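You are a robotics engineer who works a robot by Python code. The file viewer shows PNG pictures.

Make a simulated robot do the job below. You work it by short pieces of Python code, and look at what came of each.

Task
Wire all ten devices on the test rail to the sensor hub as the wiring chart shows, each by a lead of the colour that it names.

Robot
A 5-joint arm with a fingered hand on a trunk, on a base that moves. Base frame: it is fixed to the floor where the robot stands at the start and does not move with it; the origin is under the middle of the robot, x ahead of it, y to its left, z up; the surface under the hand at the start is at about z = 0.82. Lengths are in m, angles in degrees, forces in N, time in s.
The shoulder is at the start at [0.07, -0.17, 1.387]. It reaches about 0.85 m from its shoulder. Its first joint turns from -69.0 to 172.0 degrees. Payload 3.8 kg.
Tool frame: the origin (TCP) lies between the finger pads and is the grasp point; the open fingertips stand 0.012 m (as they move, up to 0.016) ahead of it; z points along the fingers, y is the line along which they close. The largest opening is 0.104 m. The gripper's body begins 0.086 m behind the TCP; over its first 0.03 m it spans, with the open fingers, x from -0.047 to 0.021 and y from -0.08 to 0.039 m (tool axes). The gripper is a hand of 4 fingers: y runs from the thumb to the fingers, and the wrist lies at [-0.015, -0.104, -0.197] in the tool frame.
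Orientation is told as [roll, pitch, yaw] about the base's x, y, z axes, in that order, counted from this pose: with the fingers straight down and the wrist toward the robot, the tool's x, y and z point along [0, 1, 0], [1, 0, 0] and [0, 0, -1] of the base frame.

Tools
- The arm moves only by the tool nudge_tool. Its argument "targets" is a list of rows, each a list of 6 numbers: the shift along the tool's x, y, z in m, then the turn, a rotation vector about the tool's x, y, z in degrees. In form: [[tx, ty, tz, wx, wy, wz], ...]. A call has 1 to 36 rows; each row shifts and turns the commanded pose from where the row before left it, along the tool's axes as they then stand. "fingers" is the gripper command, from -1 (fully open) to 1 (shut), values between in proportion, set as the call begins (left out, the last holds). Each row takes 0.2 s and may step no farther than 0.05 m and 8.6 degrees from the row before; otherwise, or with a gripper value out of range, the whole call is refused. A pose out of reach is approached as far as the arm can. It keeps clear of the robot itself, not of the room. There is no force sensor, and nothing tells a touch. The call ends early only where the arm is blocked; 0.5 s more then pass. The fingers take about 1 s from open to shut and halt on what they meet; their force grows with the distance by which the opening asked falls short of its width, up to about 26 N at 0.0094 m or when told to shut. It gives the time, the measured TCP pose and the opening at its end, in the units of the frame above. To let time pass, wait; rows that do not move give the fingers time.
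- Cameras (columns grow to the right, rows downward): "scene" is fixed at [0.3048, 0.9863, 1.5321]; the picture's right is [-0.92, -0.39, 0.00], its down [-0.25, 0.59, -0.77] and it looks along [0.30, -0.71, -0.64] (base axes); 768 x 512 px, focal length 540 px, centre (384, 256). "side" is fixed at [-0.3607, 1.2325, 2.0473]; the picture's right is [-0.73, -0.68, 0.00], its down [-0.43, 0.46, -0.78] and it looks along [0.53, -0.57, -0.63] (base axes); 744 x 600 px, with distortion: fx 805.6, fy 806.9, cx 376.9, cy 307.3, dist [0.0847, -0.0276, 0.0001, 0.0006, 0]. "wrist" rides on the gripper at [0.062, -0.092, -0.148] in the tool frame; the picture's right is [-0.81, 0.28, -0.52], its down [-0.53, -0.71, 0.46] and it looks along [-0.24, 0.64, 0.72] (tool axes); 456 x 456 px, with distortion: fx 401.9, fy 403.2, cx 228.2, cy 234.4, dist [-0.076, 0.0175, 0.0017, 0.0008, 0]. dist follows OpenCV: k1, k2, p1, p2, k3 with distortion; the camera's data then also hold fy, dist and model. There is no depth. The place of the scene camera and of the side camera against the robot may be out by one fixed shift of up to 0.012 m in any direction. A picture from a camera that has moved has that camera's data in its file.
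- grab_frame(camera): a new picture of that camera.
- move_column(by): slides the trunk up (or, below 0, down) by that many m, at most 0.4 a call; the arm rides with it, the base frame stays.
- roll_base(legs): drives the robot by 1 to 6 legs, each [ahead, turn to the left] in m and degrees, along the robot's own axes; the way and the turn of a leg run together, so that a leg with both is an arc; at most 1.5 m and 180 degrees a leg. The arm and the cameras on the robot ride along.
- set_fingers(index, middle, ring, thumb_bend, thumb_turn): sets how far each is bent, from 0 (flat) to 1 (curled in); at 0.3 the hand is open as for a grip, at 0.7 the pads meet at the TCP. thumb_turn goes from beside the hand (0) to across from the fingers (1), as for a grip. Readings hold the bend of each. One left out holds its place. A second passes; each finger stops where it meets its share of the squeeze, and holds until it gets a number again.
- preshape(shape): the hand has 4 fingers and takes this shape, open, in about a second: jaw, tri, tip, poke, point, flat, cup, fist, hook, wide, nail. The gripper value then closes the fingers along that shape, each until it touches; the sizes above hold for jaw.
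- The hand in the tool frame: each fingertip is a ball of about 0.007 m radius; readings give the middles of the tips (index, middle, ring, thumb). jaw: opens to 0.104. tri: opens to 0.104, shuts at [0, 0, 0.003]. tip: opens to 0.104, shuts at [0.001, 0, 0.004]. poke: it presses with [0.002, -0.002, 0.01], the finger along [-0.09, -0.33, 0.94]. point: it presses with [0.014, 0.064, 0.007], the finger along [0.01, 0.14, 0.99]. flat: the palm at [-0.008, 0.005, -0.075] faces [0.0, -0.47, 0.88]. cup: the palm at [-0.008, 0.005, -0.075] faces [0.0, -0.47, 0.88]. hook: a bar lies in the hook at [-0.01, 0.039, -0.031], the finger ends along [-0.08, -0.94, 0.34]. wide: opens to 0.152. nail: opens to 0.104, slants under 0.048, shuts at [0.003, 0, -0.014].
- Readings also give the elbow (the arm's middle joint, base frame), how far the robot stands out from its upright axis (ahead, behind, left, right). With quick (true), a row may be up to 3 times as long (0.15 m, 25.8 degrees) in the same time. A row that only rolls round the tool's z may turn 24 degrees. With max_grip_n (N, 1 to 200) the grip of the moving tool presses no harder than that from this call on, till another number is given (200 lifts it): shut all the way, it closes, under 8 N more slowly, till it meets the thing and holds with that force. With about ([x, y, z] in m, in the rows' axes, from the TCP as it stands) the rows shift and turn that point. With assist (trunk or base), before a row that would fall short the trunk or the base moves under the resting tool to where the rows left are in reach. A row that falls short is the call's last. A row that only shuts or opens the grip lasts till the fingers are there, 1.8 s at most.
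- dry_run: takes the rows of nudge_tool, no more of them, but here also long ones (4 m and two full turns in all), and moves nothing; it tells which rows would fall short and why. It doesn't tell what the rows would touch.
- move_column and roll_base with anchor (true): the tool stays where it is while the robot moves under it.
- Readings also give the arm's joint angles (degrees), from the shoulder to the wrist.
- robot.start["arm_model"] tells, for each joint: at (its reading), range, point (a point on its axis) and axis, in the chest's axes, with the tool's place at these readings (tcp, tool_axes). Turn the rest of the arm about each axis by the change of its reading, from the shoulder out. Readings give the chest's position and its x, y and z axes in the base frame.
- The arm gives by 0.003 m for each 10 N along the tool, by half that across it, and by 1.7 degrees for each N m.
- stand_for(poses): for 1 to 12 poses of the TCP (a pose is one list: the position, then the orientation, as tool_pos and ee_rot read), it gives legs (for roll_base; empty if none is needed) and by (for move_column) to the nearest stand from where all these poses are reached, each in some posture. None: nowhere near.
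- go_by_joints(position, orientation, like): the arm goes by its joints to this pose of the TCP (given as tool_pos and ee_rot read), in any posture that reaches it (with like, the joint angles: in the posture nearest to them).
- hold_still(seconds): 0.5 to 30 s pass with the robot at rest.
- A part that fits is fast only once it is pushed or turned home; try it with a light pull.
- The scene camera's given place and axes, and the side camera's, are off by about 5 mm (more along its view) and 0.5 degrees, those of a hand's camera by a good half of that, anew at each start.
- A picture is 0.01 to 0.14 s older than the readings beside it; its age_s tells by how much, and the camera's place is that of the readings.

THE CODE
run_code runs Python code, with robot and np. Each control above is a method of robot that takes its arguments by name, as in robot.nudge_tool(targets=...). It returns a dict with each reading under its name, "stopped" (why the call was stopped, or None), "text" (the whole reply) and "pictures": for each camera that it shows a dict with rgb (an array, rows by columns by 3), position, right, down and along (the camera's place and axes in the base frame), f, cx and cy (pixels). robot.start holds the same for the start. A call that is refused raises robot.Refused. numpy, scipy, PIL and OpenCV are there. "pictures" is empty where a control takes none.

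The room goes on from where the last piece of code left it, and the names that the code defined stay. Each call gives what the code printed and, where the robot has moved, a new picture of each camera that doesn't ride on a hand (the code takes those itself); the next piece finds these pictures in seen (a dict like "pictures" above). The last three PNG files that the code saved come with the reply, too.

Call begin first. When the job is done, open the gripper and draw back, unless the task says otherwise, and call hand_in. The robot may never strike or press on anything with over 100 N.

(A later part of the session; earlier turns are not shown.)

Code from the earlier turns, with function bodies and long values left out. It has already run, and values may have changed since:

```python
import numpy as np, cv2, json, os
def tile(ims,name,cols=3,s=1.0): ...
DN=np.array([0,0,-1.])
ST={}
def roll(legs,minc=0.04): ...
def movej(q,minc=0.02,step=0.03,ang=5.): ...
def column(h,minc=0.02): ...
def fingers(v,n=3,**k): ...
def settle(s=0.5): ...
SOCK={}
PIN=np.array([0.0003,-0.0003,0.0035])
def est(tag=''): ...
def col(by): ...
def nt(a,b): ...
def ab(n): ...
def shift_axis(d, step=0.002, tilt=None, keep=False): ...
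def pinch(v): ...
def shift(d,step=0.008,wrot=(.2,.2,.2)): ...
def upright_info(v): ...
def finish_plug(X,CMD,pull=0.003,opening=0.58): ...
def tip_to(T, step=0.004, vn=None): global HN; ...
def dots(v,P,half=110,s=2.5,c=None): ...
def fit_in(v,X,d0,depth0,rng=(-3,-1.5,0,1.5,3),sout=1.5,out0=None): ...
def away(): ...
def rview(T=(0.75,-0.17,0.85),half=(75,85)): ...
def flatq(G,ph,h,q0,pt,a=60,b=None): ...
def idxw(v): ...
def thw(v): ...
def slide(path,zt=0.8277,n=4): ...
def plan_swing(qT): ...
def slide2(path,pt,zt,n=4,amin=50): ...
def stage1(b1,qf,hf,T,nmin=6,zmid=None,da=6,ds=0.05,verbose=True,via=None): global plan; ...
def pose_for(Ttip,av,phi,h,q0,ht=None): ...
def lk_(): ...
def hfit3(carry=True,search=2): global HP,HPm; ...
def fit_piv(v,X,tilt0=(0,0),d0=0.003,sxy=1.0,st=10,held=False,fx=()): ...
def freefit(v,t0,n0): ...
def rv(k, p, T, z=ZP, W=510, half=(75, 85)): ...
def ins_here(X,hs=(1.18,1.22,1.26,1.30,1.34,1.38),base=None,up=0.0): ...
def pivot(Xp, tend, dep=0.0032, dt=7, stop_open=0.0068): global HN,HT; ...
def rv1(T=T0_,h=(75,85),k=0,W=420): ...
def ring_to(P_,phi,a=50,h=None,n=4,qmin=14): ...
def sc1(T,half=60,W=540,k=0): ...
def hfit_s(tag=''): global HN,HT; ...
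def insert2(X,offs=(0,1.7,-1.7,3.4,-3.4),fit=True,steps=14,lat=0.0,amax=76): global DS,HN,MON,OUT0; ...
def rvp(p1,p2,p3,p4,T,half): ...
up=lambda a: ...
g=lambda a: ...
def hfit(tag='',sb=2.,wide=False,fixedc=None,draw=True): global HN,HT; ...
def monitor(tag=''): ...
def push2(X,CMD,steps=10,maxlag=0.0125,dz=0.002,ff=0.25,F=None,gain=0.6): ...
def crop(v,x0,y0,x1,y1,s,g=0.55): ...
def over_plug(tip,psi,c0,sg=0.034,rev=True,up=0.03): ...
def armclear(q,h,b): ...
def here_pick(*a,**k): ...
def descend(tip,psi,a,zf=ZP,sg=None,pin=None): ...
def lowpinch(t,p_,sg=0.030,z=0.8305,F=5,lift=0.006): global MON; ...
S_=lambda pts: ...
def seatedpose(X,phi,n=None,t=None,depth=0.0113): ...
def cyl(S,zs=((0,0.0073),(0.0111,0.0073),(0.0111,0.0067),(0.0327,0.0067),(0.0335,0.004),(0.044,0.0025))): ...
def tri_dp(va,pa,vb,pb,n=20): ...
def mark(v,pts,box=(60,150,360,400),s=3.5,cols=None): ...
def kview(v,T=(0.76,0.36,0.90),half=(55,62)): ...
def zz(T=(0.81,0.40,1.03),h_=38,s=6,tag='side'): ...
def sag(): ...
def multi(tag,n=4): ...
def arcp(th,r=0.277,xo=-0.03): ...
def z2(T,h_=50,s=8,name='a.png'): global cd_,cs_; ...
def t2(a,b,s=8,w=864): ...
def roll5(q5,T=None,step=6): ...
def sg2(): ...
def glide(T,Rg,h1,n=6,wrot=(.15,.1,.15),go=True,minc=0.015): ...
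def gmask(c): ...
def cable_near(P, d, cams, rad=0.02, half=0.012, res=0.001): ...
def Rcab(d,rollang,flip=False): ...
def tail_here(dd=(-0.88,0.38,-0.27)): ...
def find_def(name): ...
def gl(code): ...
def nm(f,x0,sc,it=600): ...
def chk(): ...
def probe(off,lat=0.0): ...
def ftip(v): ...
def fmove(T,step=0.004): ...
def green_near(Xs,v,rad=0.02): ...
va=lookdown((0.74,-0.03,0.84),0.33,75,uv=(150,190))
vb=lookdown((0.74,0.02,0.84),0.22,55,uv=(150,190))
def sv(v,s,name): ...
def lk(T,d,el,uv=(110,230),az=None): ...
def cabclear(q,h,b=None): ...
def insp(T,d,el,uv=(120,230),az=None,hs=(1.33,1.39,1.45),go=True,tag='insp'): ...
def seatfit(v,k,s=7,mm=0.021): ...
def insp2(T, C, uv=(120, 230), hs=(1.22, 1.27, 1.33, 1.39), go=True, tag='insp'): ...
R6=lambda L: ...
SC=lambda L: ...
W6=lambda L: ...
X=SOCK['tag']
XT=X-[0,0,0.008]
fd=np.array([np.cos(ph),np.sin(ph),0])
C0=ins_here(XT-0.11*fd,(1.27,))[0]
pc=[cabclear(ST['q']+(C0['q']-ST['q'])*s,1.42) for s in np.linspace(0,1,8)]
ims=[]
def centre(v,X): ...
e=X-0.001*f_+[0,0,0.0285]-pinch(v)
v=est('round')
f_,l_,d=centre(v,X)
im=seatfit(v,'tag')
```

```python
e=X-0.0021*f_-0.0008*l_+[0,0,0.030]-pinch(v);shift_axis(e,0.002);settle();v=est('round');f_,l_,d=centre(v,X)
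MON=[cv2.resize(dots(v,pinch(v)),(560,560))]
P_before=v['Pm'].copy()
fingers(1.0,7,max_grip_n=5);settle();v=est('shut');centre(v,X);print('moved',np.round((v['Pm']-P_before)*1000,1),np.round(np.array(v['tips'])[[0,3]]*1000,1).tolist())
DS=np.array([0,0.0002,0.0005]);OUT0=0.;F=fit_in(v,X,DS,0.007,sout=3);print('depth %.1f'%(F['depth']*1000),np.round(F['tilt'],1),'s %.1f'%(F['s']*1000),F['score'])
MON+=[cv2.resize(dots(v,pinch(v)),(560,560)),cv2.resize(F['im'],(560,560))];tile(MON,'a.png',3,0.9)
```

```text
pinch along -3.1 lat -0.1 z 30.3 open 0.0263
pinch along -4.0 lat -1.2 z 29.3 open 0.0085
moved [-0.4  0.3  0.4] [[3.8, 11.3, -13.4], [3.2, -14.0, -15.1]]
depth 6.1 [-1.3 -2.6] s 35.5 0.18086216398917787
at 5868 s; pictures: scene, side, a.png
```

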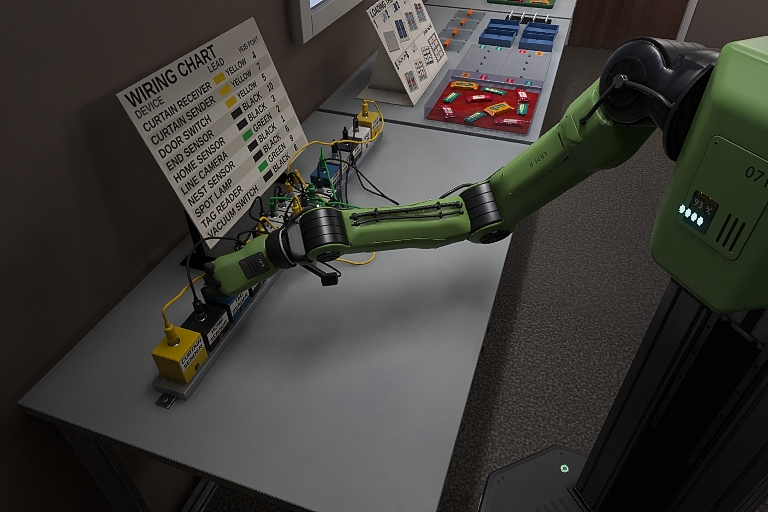

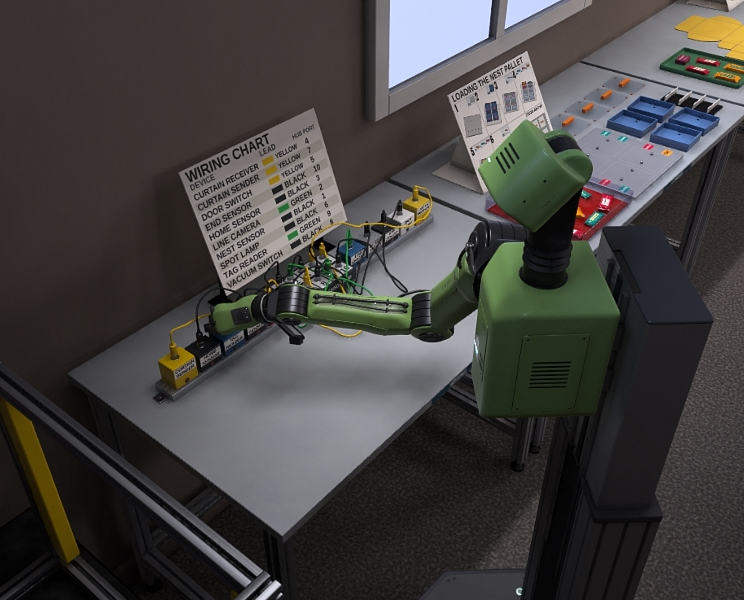

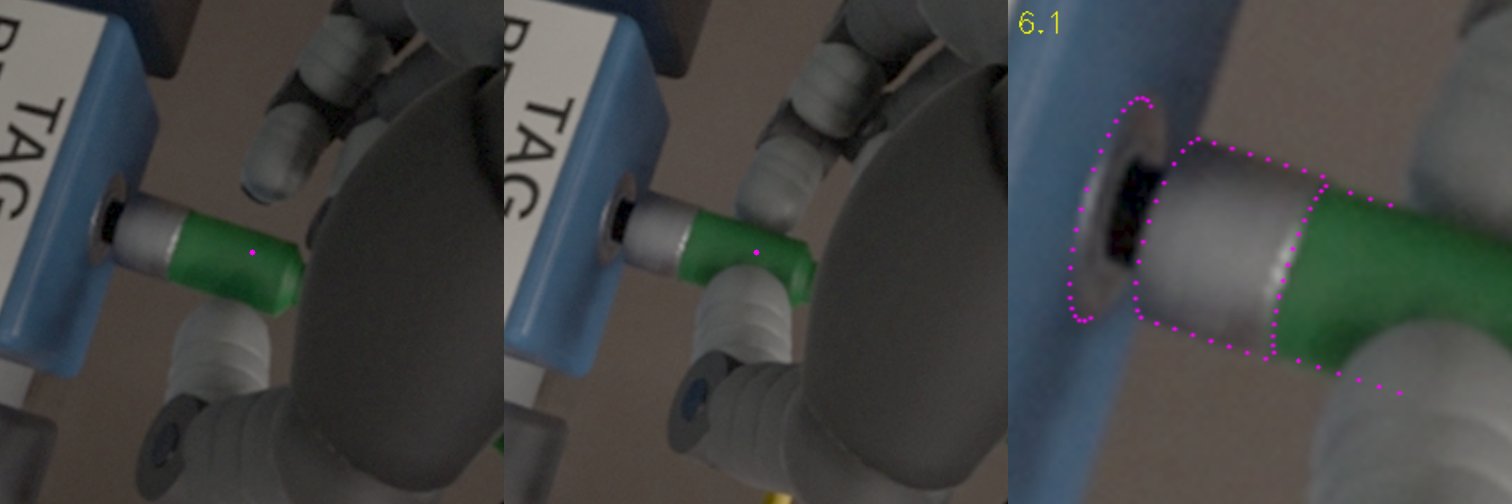

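```python
fingers(0.66,4);settle();v=est('open');f_,l_,d=centre(v,X)
e=X-0.0010*f_-0.0004*l_+[0,0,0.0305]-pinch(v);shift_axis(e,0.001);settle();v=est('round');f_,l_,d=centre(v,X)
MON=[cv2.resize(dots(v,pinch(v)),(560,560))];P_before=v['Pm'].copy()
fingers(1.0,7,max_grip_n=5);settle();v=est('shut');centre(v,X);print('moved',np.round((v['Pm']-P_before)*1000,1),np.round(np.array(v['tips'])[[0,3]]*1000,1).tolist())
F=fit_in(v,X,DS,0.007,sout=3);print('depth %.1f'%(F['depth']*1000),np.round(F['tilt'],1),'s %.1f'%(F['s']*1000),F['score'])
MON+=[cv2.resize(dots(v,pinch(v)),(560,560)),cv2.resize(F['im'],(560,560))];tile(MON,'a.png',3,0.9)
```

```text
pinch along -2.9 lat -0.2 z 29.8 open 0.0182
pinch along -0.9 lat -0.3 z 30.8 open 0.0184
pinch along -1.1 lat -1.7 z 30.3 open 0.0104
moved [-0.4 -0.2 -0.3] [[2.6, 12.2, -13.7], [2.7, -13.8, -15.1]]
depth 6.0 [-0.9 -3.8] s 36.3 0.18527265027122122
at 5874 s; pictures: scene, side, a.png
```

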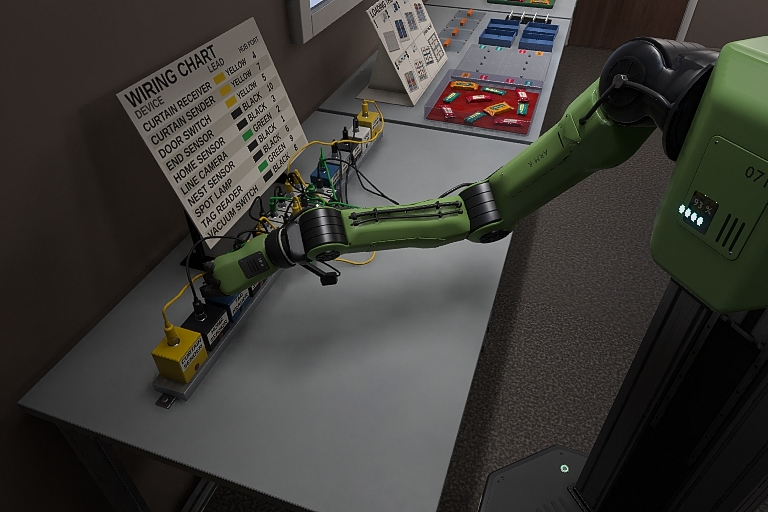

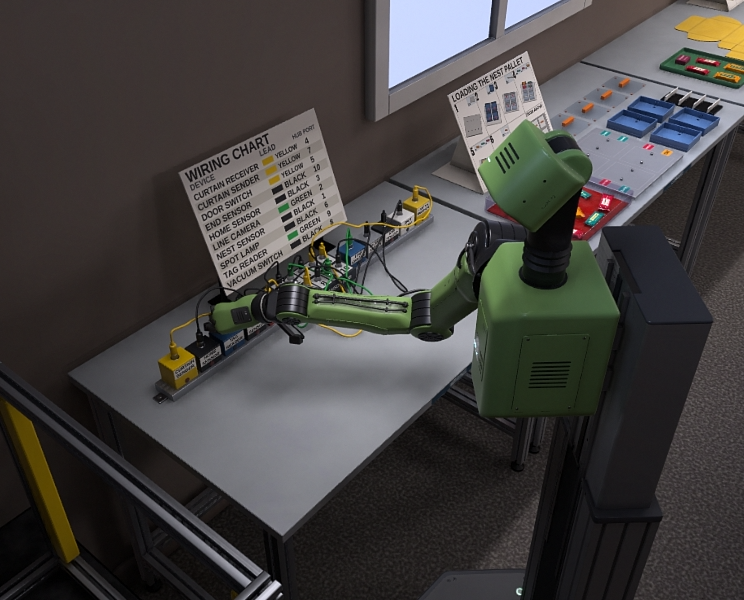

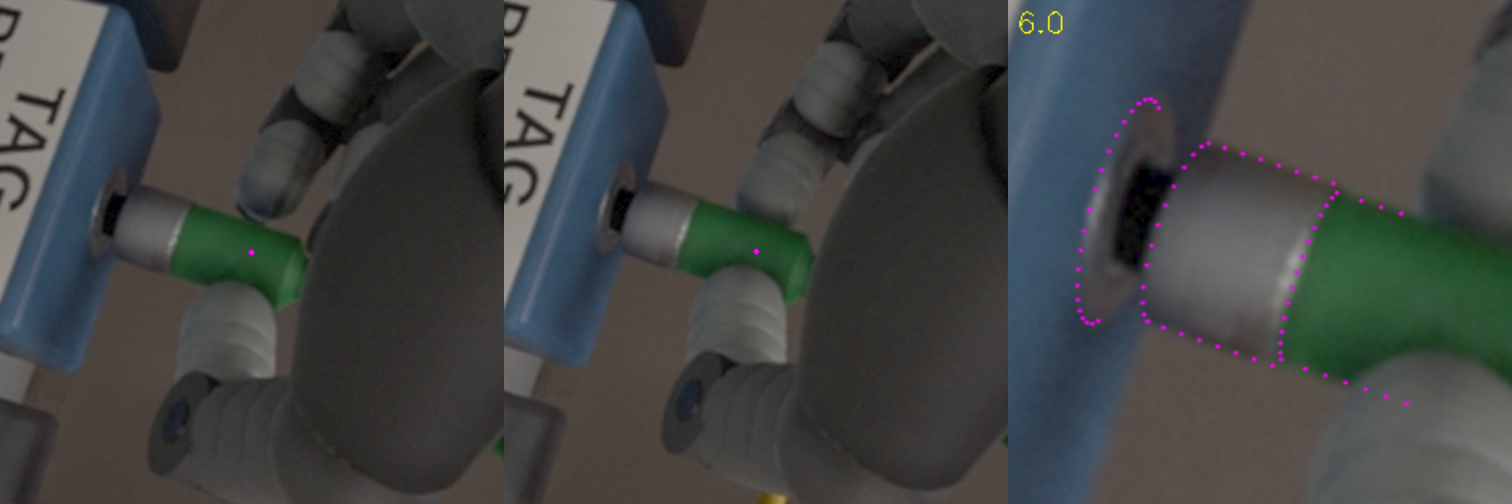

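```python
fingers(1.0,3,max_grip_n=20);settle();v=est('firm');centre(v,X)
F=fit_in(v,X,DS,0.006,sout=1.5);print('depth %.1f'%(F['depth']*1000),np.round(F['tilt'],1),'s %.1f'%(F['s']*1000),F['score'])
HT=v['Rm'].T@(X-[0,0,F['depth']]-v['Pm']);HN=v['Rm'].T@DN;HT0,HN0=HT.copy(),HN.copy();print(HT,ab(HN))
CMD=v['Pm'].copy();MON=[F['im']];F,CMD=push2(X,CMD,9,F=F)
```

```text
pinch along -1.4 lat -0.8 z 29.9 open 0.0087
depth 5.8 [-1.3 -2.3] s 35.7 0.18104375320397048
[0.0334 0.0005 0.0045] (np.float64(60.1771183273906), np.float64(-0.07369676060872606))
push 0 model tip [ 0.1  0.8 -6.2] | depth 5.9 tilt [-1.  -0.7] s 35.3 lag [-0.3  0.1  1.6] open 0.0086 sc 0.19 
push 1 model tip [ 0.6  1.  -7.1] | depth 6.1 tilt [-0.1 -0.1] s 35.1 lag [0.  0.5 2.7] open 0.0086 sc 0.18 
push 2 model tip [ 0.1  1.3 -8.4] | depth 6.9 tilt [-0.8 -0.2] s 34.9 lag [-0.4  1.3  3.4] open 0.0087 sc 0.19 
push 3 model tip [-0.3  1.7 -9. ] | depth 7.1 tilt [-0.8  0.3] s 34.8 lag [-0.9  2.   4.8] open 0.0087 sc 0.18 
push 4 model tip [-1.   1.6 -9.3] | depth 7.3 tilt [-1.6  0.5] s 34.7 lag [-1.7  2.5  6.5] open 0.0087 sc 0.18 
push 5 model tip [  0.4   2.  -13.1] | depth 11.5 tilt [2.6 0.7] s 35.0 lag [-0.6  3.5  4.7] open 0.0087 sc 0.19
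at 5884 s; pictures: scene, side, a.png
```

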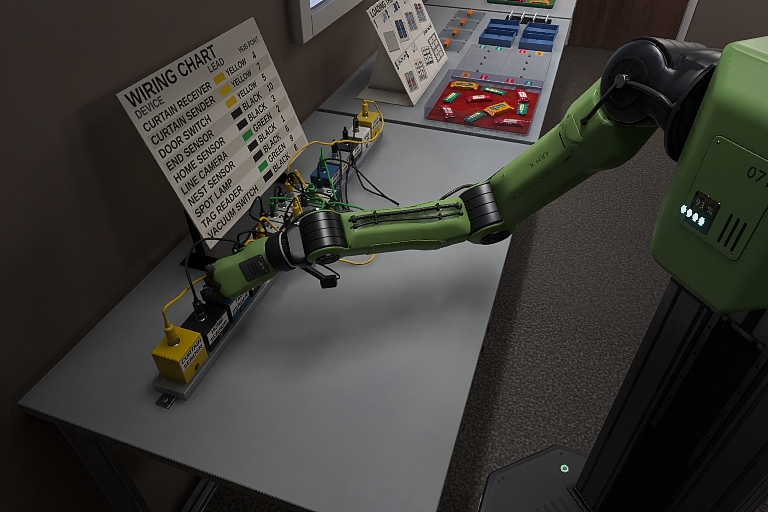

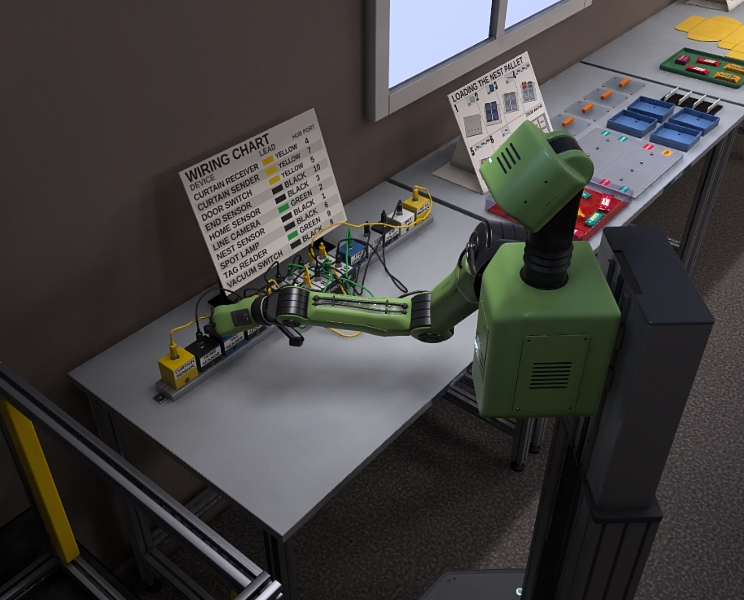

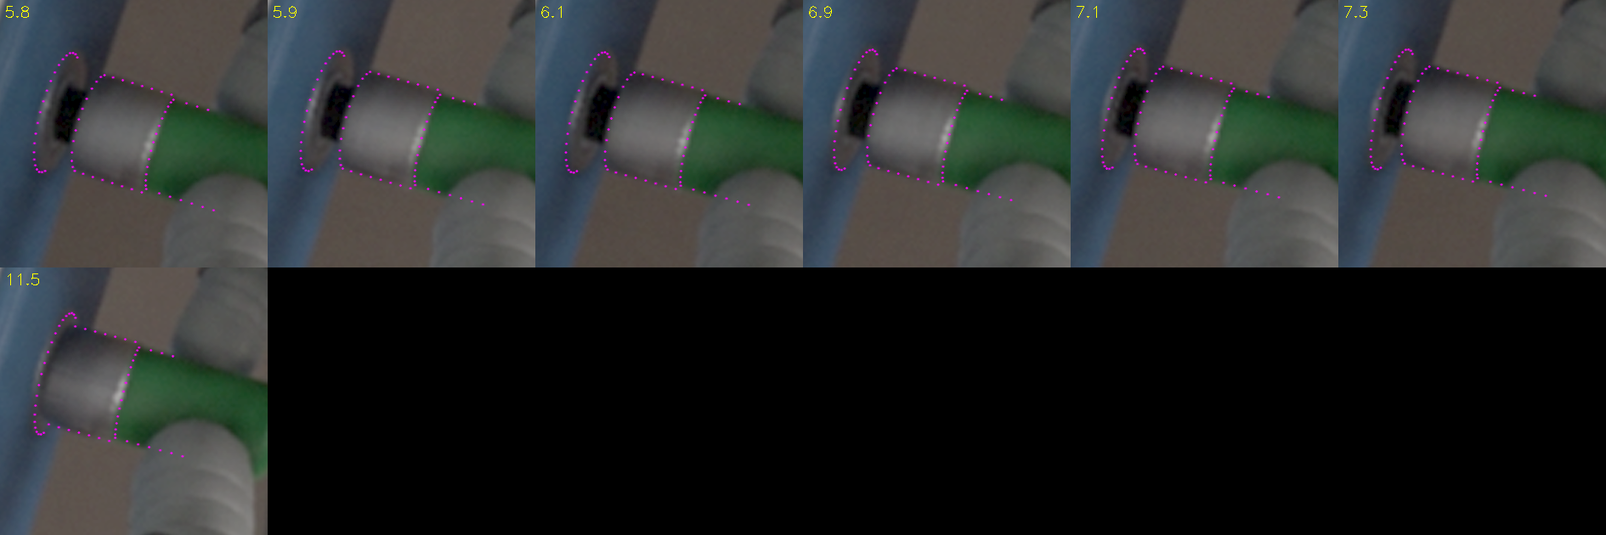

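```python
MON=[];F,CMD=push2(X,CMD,1,dz=0.0015)
F=finish_plug(X,CMD,pull=0.002,opening=0.58);tile(MON,'a.png',4)
ims=[]
for d_ in (-0.012*fd+[0,0,0.002],-0.025*fd+[0,0,0.002],-0.04*fd+[0,0,0.002]):
    r=shift_axis(d_,0.004);settle();v=est();ims.append(np.rot90(crop(v,60,100,400,456,1.6),1).copy());print(r['stopped'])
tile(ims,'b.png',3,0.9);seatfit(v,'tag');seatfit(v,'home');z2(np.array([0.79,0.44,0.94]),50,7,'c.png')
```

```text
push 0 model tip [ -0.1   0.7 -13.7] | depth 11.5 tilt [ 0.7 -0. ] s 34.5 lag [-1.   2.7  5.6] open 0.0088 sc 0.19 
pull: depth 11.1 -> 10.3 lag [-1.3  0.9  0.2]
released depth 10.9 [2.6 0.5] 0.0221
None
None
None
tag depth 13.3 lat -1.2 sc 0.10 dist 0.24
home depth 11.5 lat -0.8 sc 0.15 dist 0.26
org [190.9911 213.7261] [189.0478 262.4238]
at 5898 s; pictures: scene, side, a.png, b.png, c.png
```

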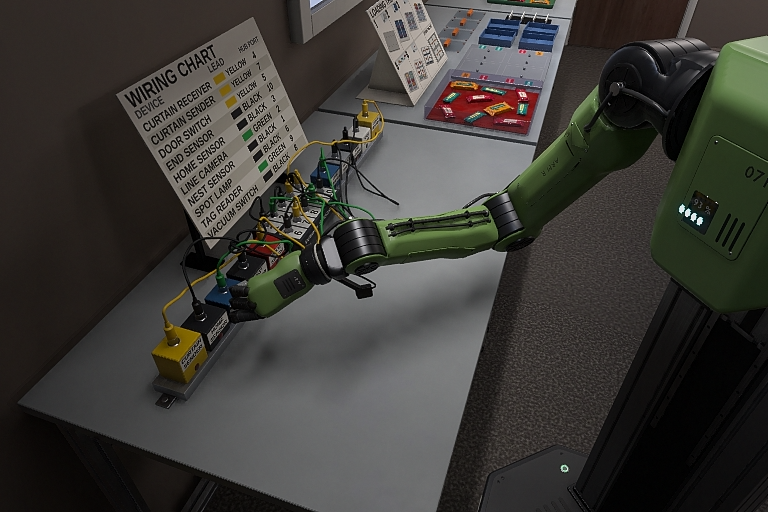

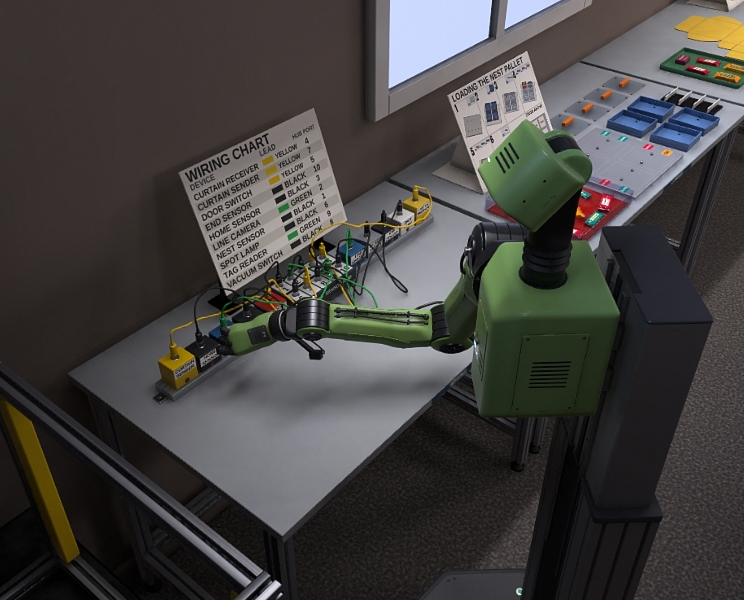

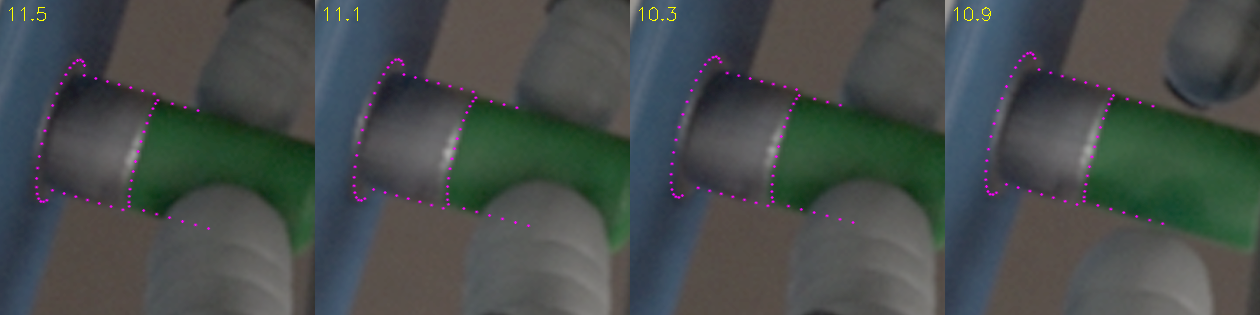

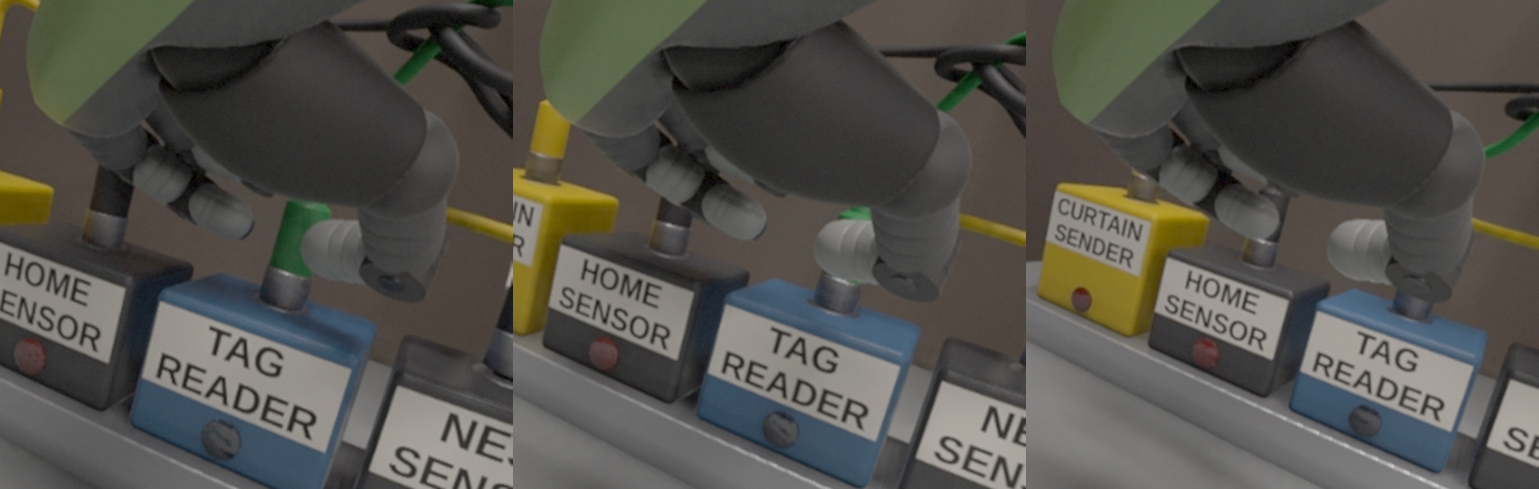

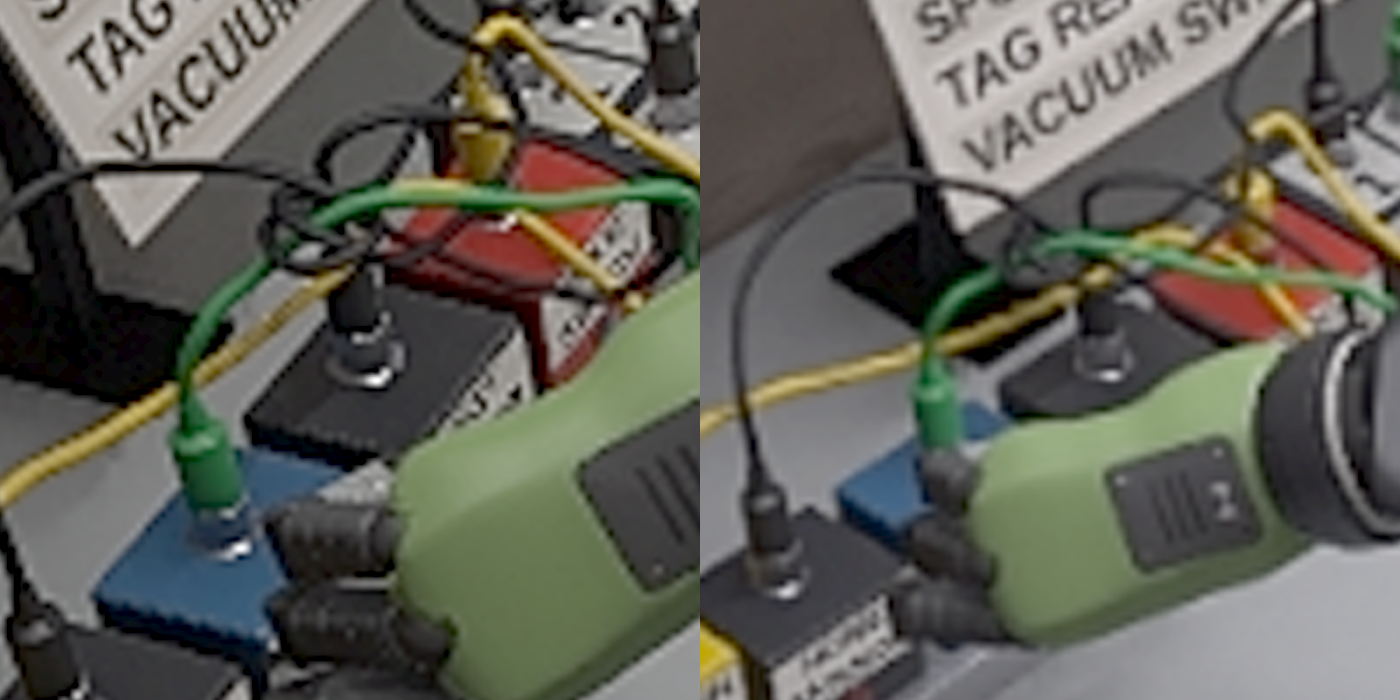

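```python
HN=nt(60,0);HT=PIN+0.0355*HN;HT0,HN0=HT.copy(),HN.copy()
X=SOCK['nest'];XT=X-[0,0,0.009]
CIs=ins_here(XT,(1.24,1.27,1.30))
tip_to(np.array([0.695,0.48,0.885]),0.008);tip_to(np.array([0.695,0.40,0.90]),0.008);va=est('nestfront');upright_info(va)
tip_to(np.array([0.695,0.36,0.93]),0.008);vb=est('nestfront2');upright_info(vb)
cv2.imwrite('a.png',cv2.cvtColor(np.rot90(crop(va,100,200,420,456,3.6),1).copy(),cv2.COLOR_RGB2BGR))
cv2.imwrite('b.png',cv2.cvtColor(np.rot90(crop(vb,60,120,380,456,3.2),1).copy(),cv2.COLOR_RGB2BGR))
z2(np.array([0.80,0.39,0.94]),42,9,'c.png')
```

```text
h 1.24 [  6.  42.  95. -45. -24.] phi -24 res 0.0 cond [0.43 0.14] arm clear 0.104
h 1.27 [  5.  41.  91. -38. -25.] phi -21 res 0.0 cond [0.43 0.13] arm clear 0.126
h 1.30 [  4.  39.  86. -32. -28.] phi -19 res 0.0 cond [0.44 0.12] arm clear 0.142
Traceback (most recent call last):
  File "code683", line 4, in <module>
    tip_to(np.array([0.695,0.48,0.885]),0.008);tip_to(np.array([0.695,0.40,0.90]),0.008);va=est('nestfront');upright_info(va)
                                               ~~~~~~^^^^^^^^^^^^^^^^^^^^^^^^^^^^^^^^^^^
  File "code76", line 8, in tip_to
    try: r=shift_axis(d,step,tilt=DN)
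           ~~~~~~~~~~^^^^^^^^^^^^^^^^
  File "code40", line 7, in shift_axis
    return send(rows)
  File "code8", line 16, in send
    r=upd(robot.nudge_tool(targets=rows[i:i+36].tolist(),**k))
          ~~~~~~~~~~~~~~~~^^^^^^^^^^^^^^^^^^^^^^^^^^^^^^^^^^^
Refused: row 11 steps farther than a row can; nothing moved
at 5900 s; pictures: scene, side
```

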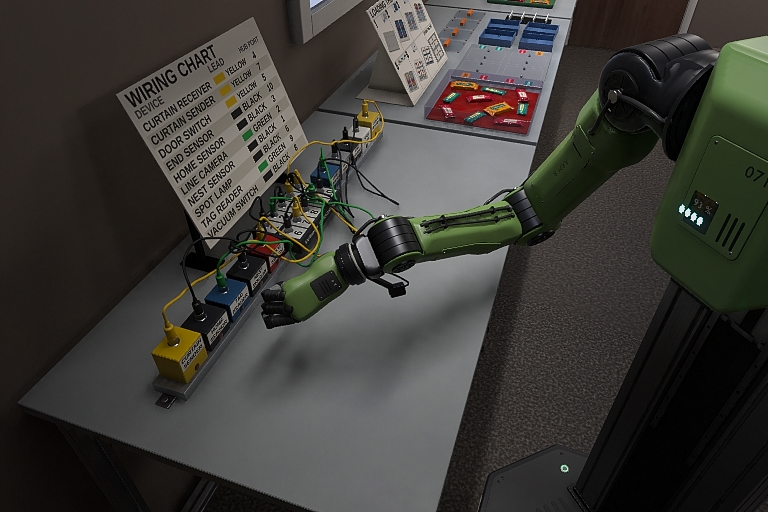

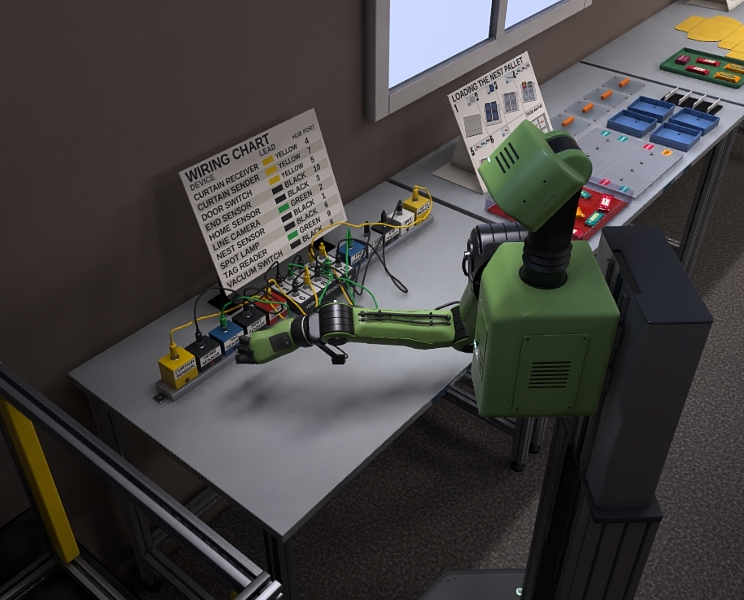

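```python
b0=ST['base'].copy()
for t_ in (-6,-10,-14):
    print(t_);ins_here(XT,(1.27,),b0+[0,0,t_]);ins_here(np.array([0.695,0.42,0.885]),(1.27,),b0+[0,0,t_])
col(0.11);r=roll([[0,-10.]],0.03);print(r['stopped'],ST['base'])
C0=ins_here(np.array([0.69,0.42,0.895]),(1.28,))[0]
movej(C0['q'],0.03);col(C0['h']-ST['h']);settle();va=est('nestfront');upright_info(va)
shift([0,-0.05,0.03],0.01);settle();vb=est('nestfront2');upright_info(vb)
cv2.imwrite('a.png',cv2.cvtColor(np.rot90(crop(va,100,200,420,456,3.6),1).copy(),cv2.COLOR_RGB2BGR))
cv2.imwrite('b.png',cv2.cvtColor(np.rot90(crop(vb,60,120,380,456,3.2),1).copy(),cv2.COLOR_RGB2BGR))
z2(np.array([0.80,0.39,0.94]),42,9,'c.png')
```

```text
-6
h 1.27 [ 13.  30.  88. -40. -39.] phi -23 res 0.0 cond [0.4 0.1] arm clear 0.100
h 1.27 [ -5.  28. 115. -46. -40.] phi -12 res 0.0 cond [0.37 0.1 ] arm clear 0.084
-10
h 1.27 [ 17.  24.  85. -40. -46.] phi -23 res 0.0 cond [0.39 0.09] arm clear 0.092
h 1.27 [ -0.  19. 113. -48. -50.] phi -14 res 0.0 cond [0.32 0.09] arm clear 0.073
-14
h 1.27 [ 21.  18.  83. -39. -53.] phi -23 res 0.0 cond [0.4  0.09] arm clear 0.088
h 1.27 [  3.  12. 111. -48. -58.] phi -15 res 0.0 cond [0.31 0.08] arm clear 0.072
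None [ 0.0767  0.3408 35.8947]
h 1.28 [ -1.  19. 114. -48. -50.] phi -13 res 0.0 cond [0.32 0.09] arm clear 0.082
   tip-X [-136.9   30.7   10.6] n [ 0. -0. -1.] tilt 0.1 phi -13
   tip-X [-138.2  -19.2   40.5] n [ 0.03 -0.   -1.  ] tilt 1.8 phi -15
org [210.6995 203.0428] [211.9392 258.1427]
at 5909 s; pictures: scene, side, a.png, b.png, c.png
```

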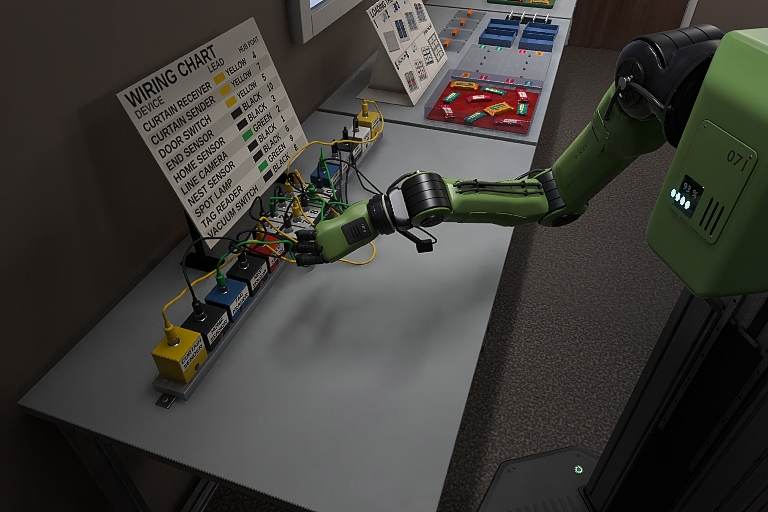

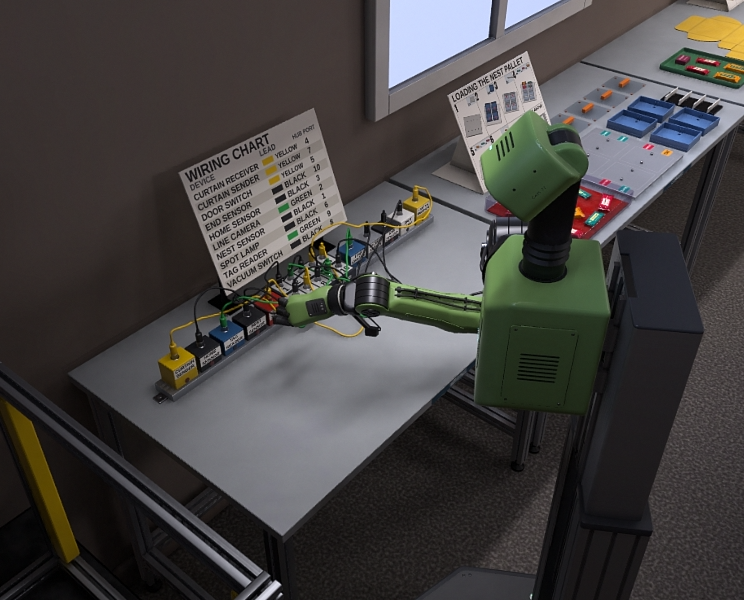

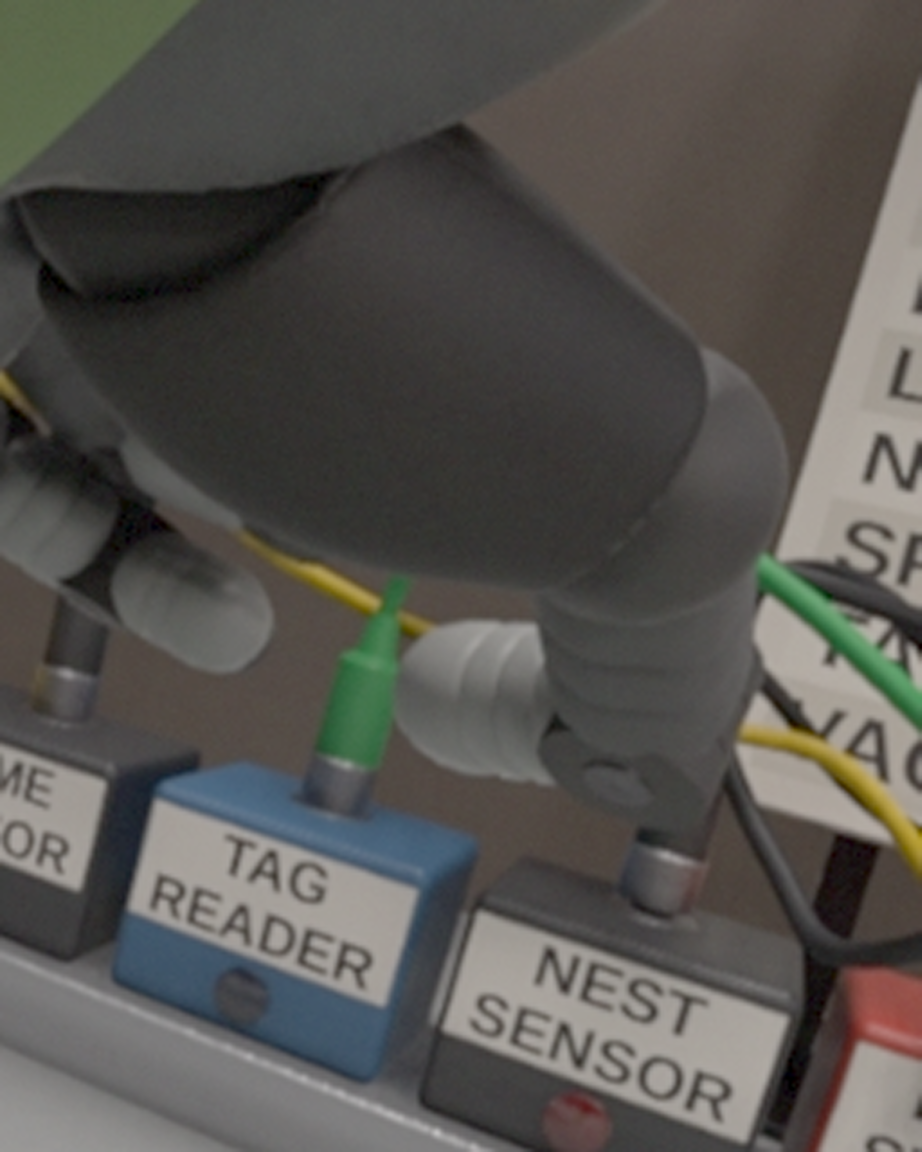

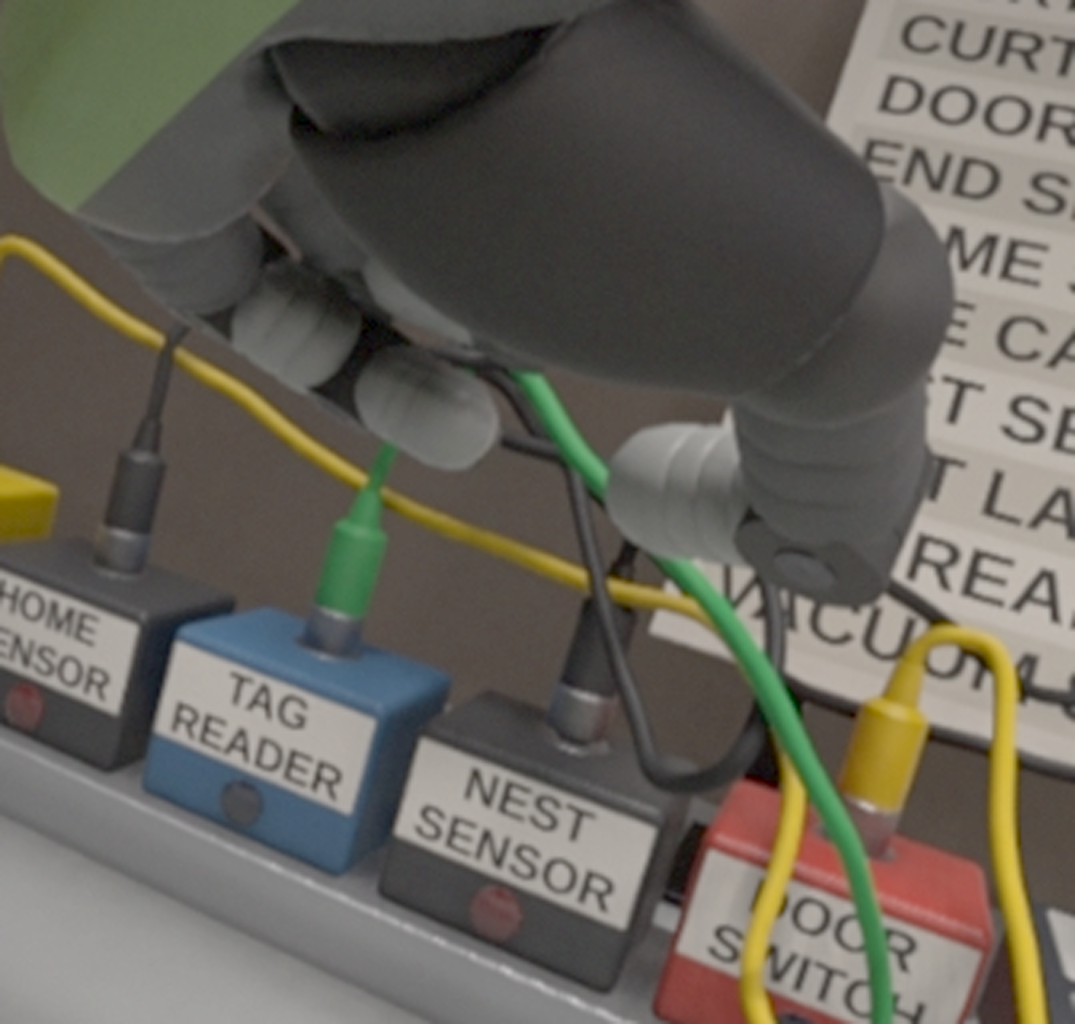

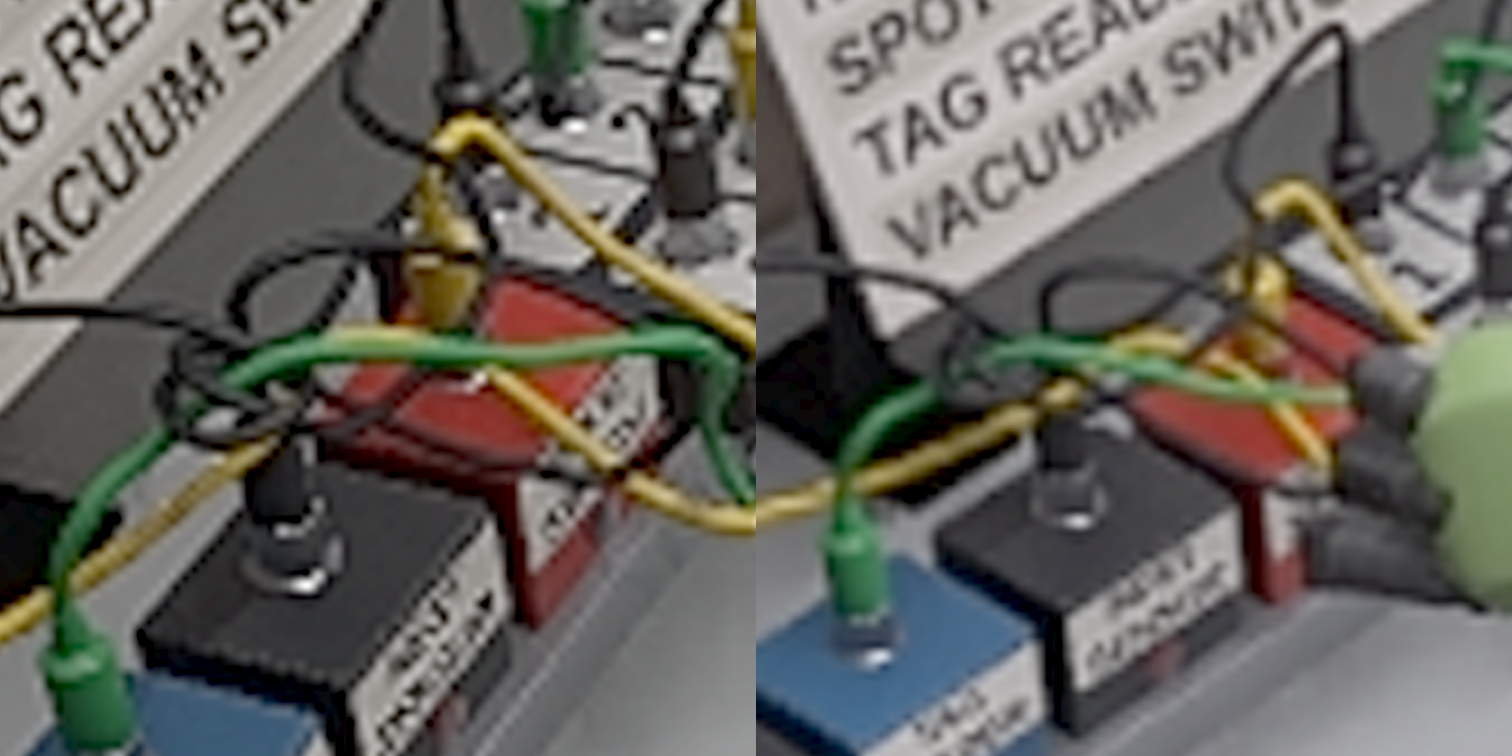

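```python
CI=ins_here(XT,(1.27,))[0];ph=np.radians(CI['phi']);fd=np.array([np.cos(ph),np.sin(ph),0])
fingers(0.55,3)
shift([0,0.06,-0.01],0.01)
C0=ins_here(XT-0.125*fd+[0,0,0.015],(1.285,))[0];print(np.round(C0['q']-ST['q']));movej(C0['q'],0.03);col(1.27-ST['h']);settle()
ims=[]
for bk in (0.10,0.075,0.055):
    tip_to(XT-bk*fd+[0,0,-0.002],0.005);v=est('adv');upright_info(v);ims.append(np.rot90(crop(v,60,100,400,456,1.6),1).copy())
tile(ims,'b.png',3,0.9);z2(np.array([0.80,0.40,0.94]),50,7,'c.png')
```

```text
h 1.27 [ 17.  24.  85. -40. -46.] phi -23 res 0.0 cond [0.39 0.09] arm clear 0.092
h 1.28 [  4.  16. 107. -46. -53.] phi -13 res 0.0 cond [0.32 0.08] arm clear 0.080
[ 2. -1. -9.  5. -2.]
   tip-X [-92.8  38.5 -11.5] n [-0. -0. -1.] tilt 0.2 phi -15
   tip-X [-68.5  29.7  -9.5] n [-0. -0. -1.] tilt 0.1 phi -17
   tip-X [-50.7  19.7 -11.1] n [-0. -0. -1.] tilt 0.1 phi -19
org [199.4608 198.3762] [200.4211 252.1736]
at 5920 s; pictures: scene, side, b.png, c.png
```

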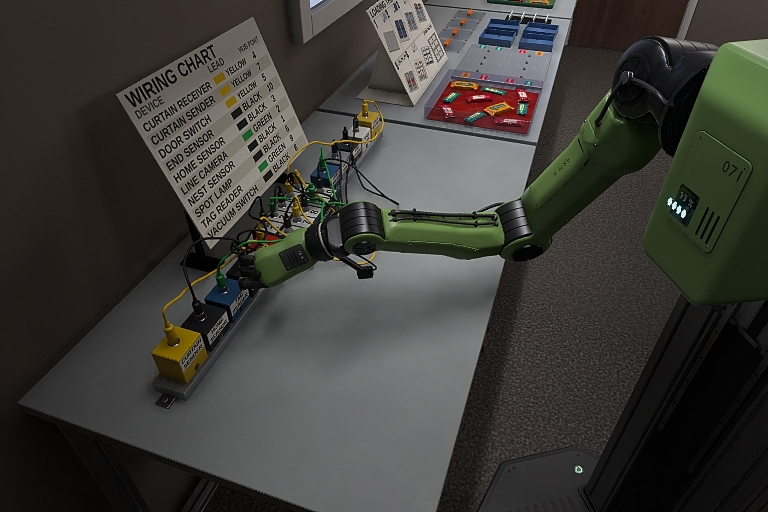

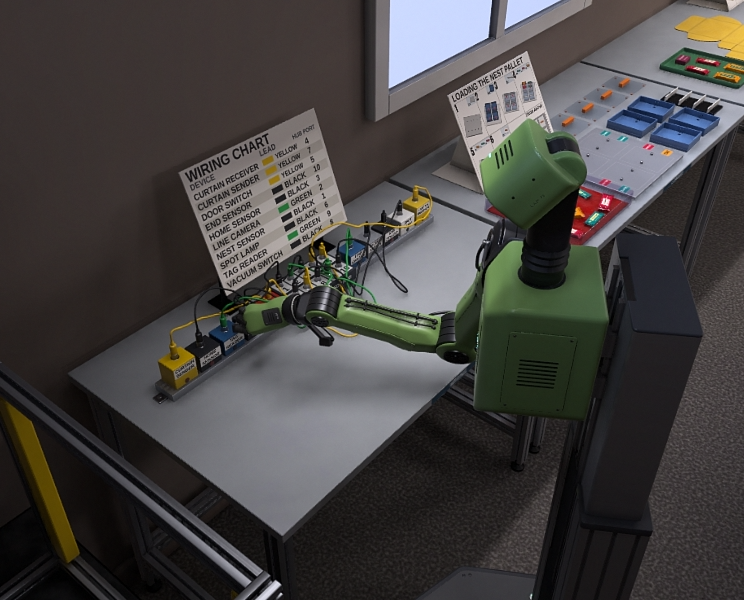

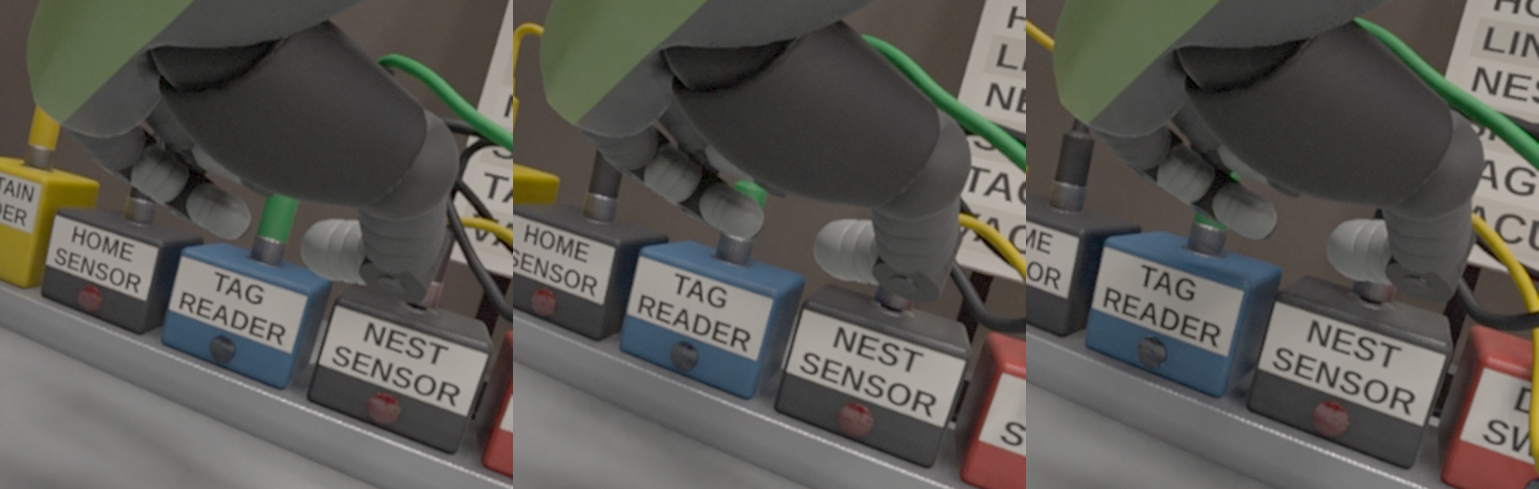

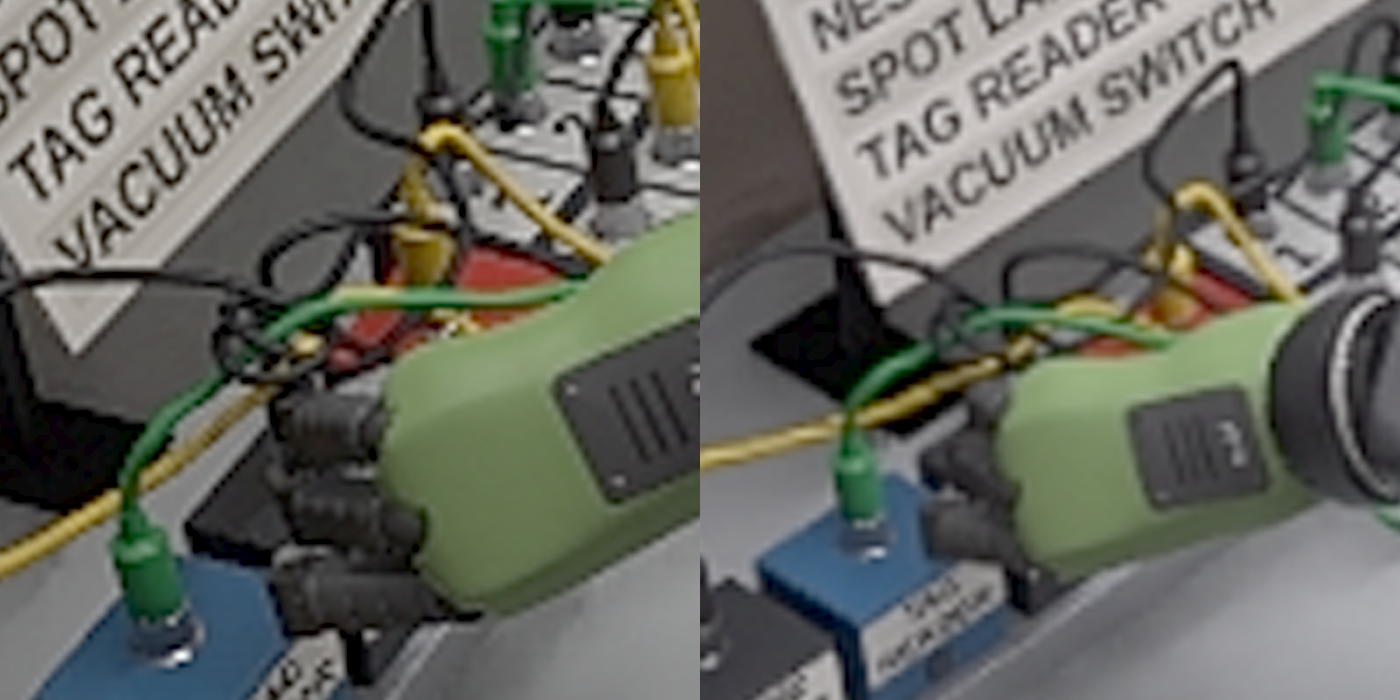

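```python
ims=[]
for bk in (0.04,0.025,0.012):
    tip_to(XT-bk*fd+[0,0,-0.001],0.004);v=est('adv');upright_info(v);ims.append(np.rot90(crop(v,60,100,400,456,1.6),1).copy())
tile(ims,'b.png',3,0.9);z2(np.array([0.81,0.40,0.95]),55,7,'c.png');centre(v,X);
```

```text
tip-X [-36.9  16.8 -10.8] n [-0. -0. -1.] tilt 0.2 phi -20
   tip-X [-22.9  10.3 -10.1] n [-0.  0. -1.] tilt 0.2 phi -21
   tip-X [-11.5   5.8 -10. ] n [ 0.  0. -1.] tilt 0.3 phi -22
org [188.6279 187.4874] [192.0522 241.6626]
pinch along -12.3 lat 1.6 z 26.0 open 0.0226
at 5925 s; pictures: scene, side, b.png, c.png
```

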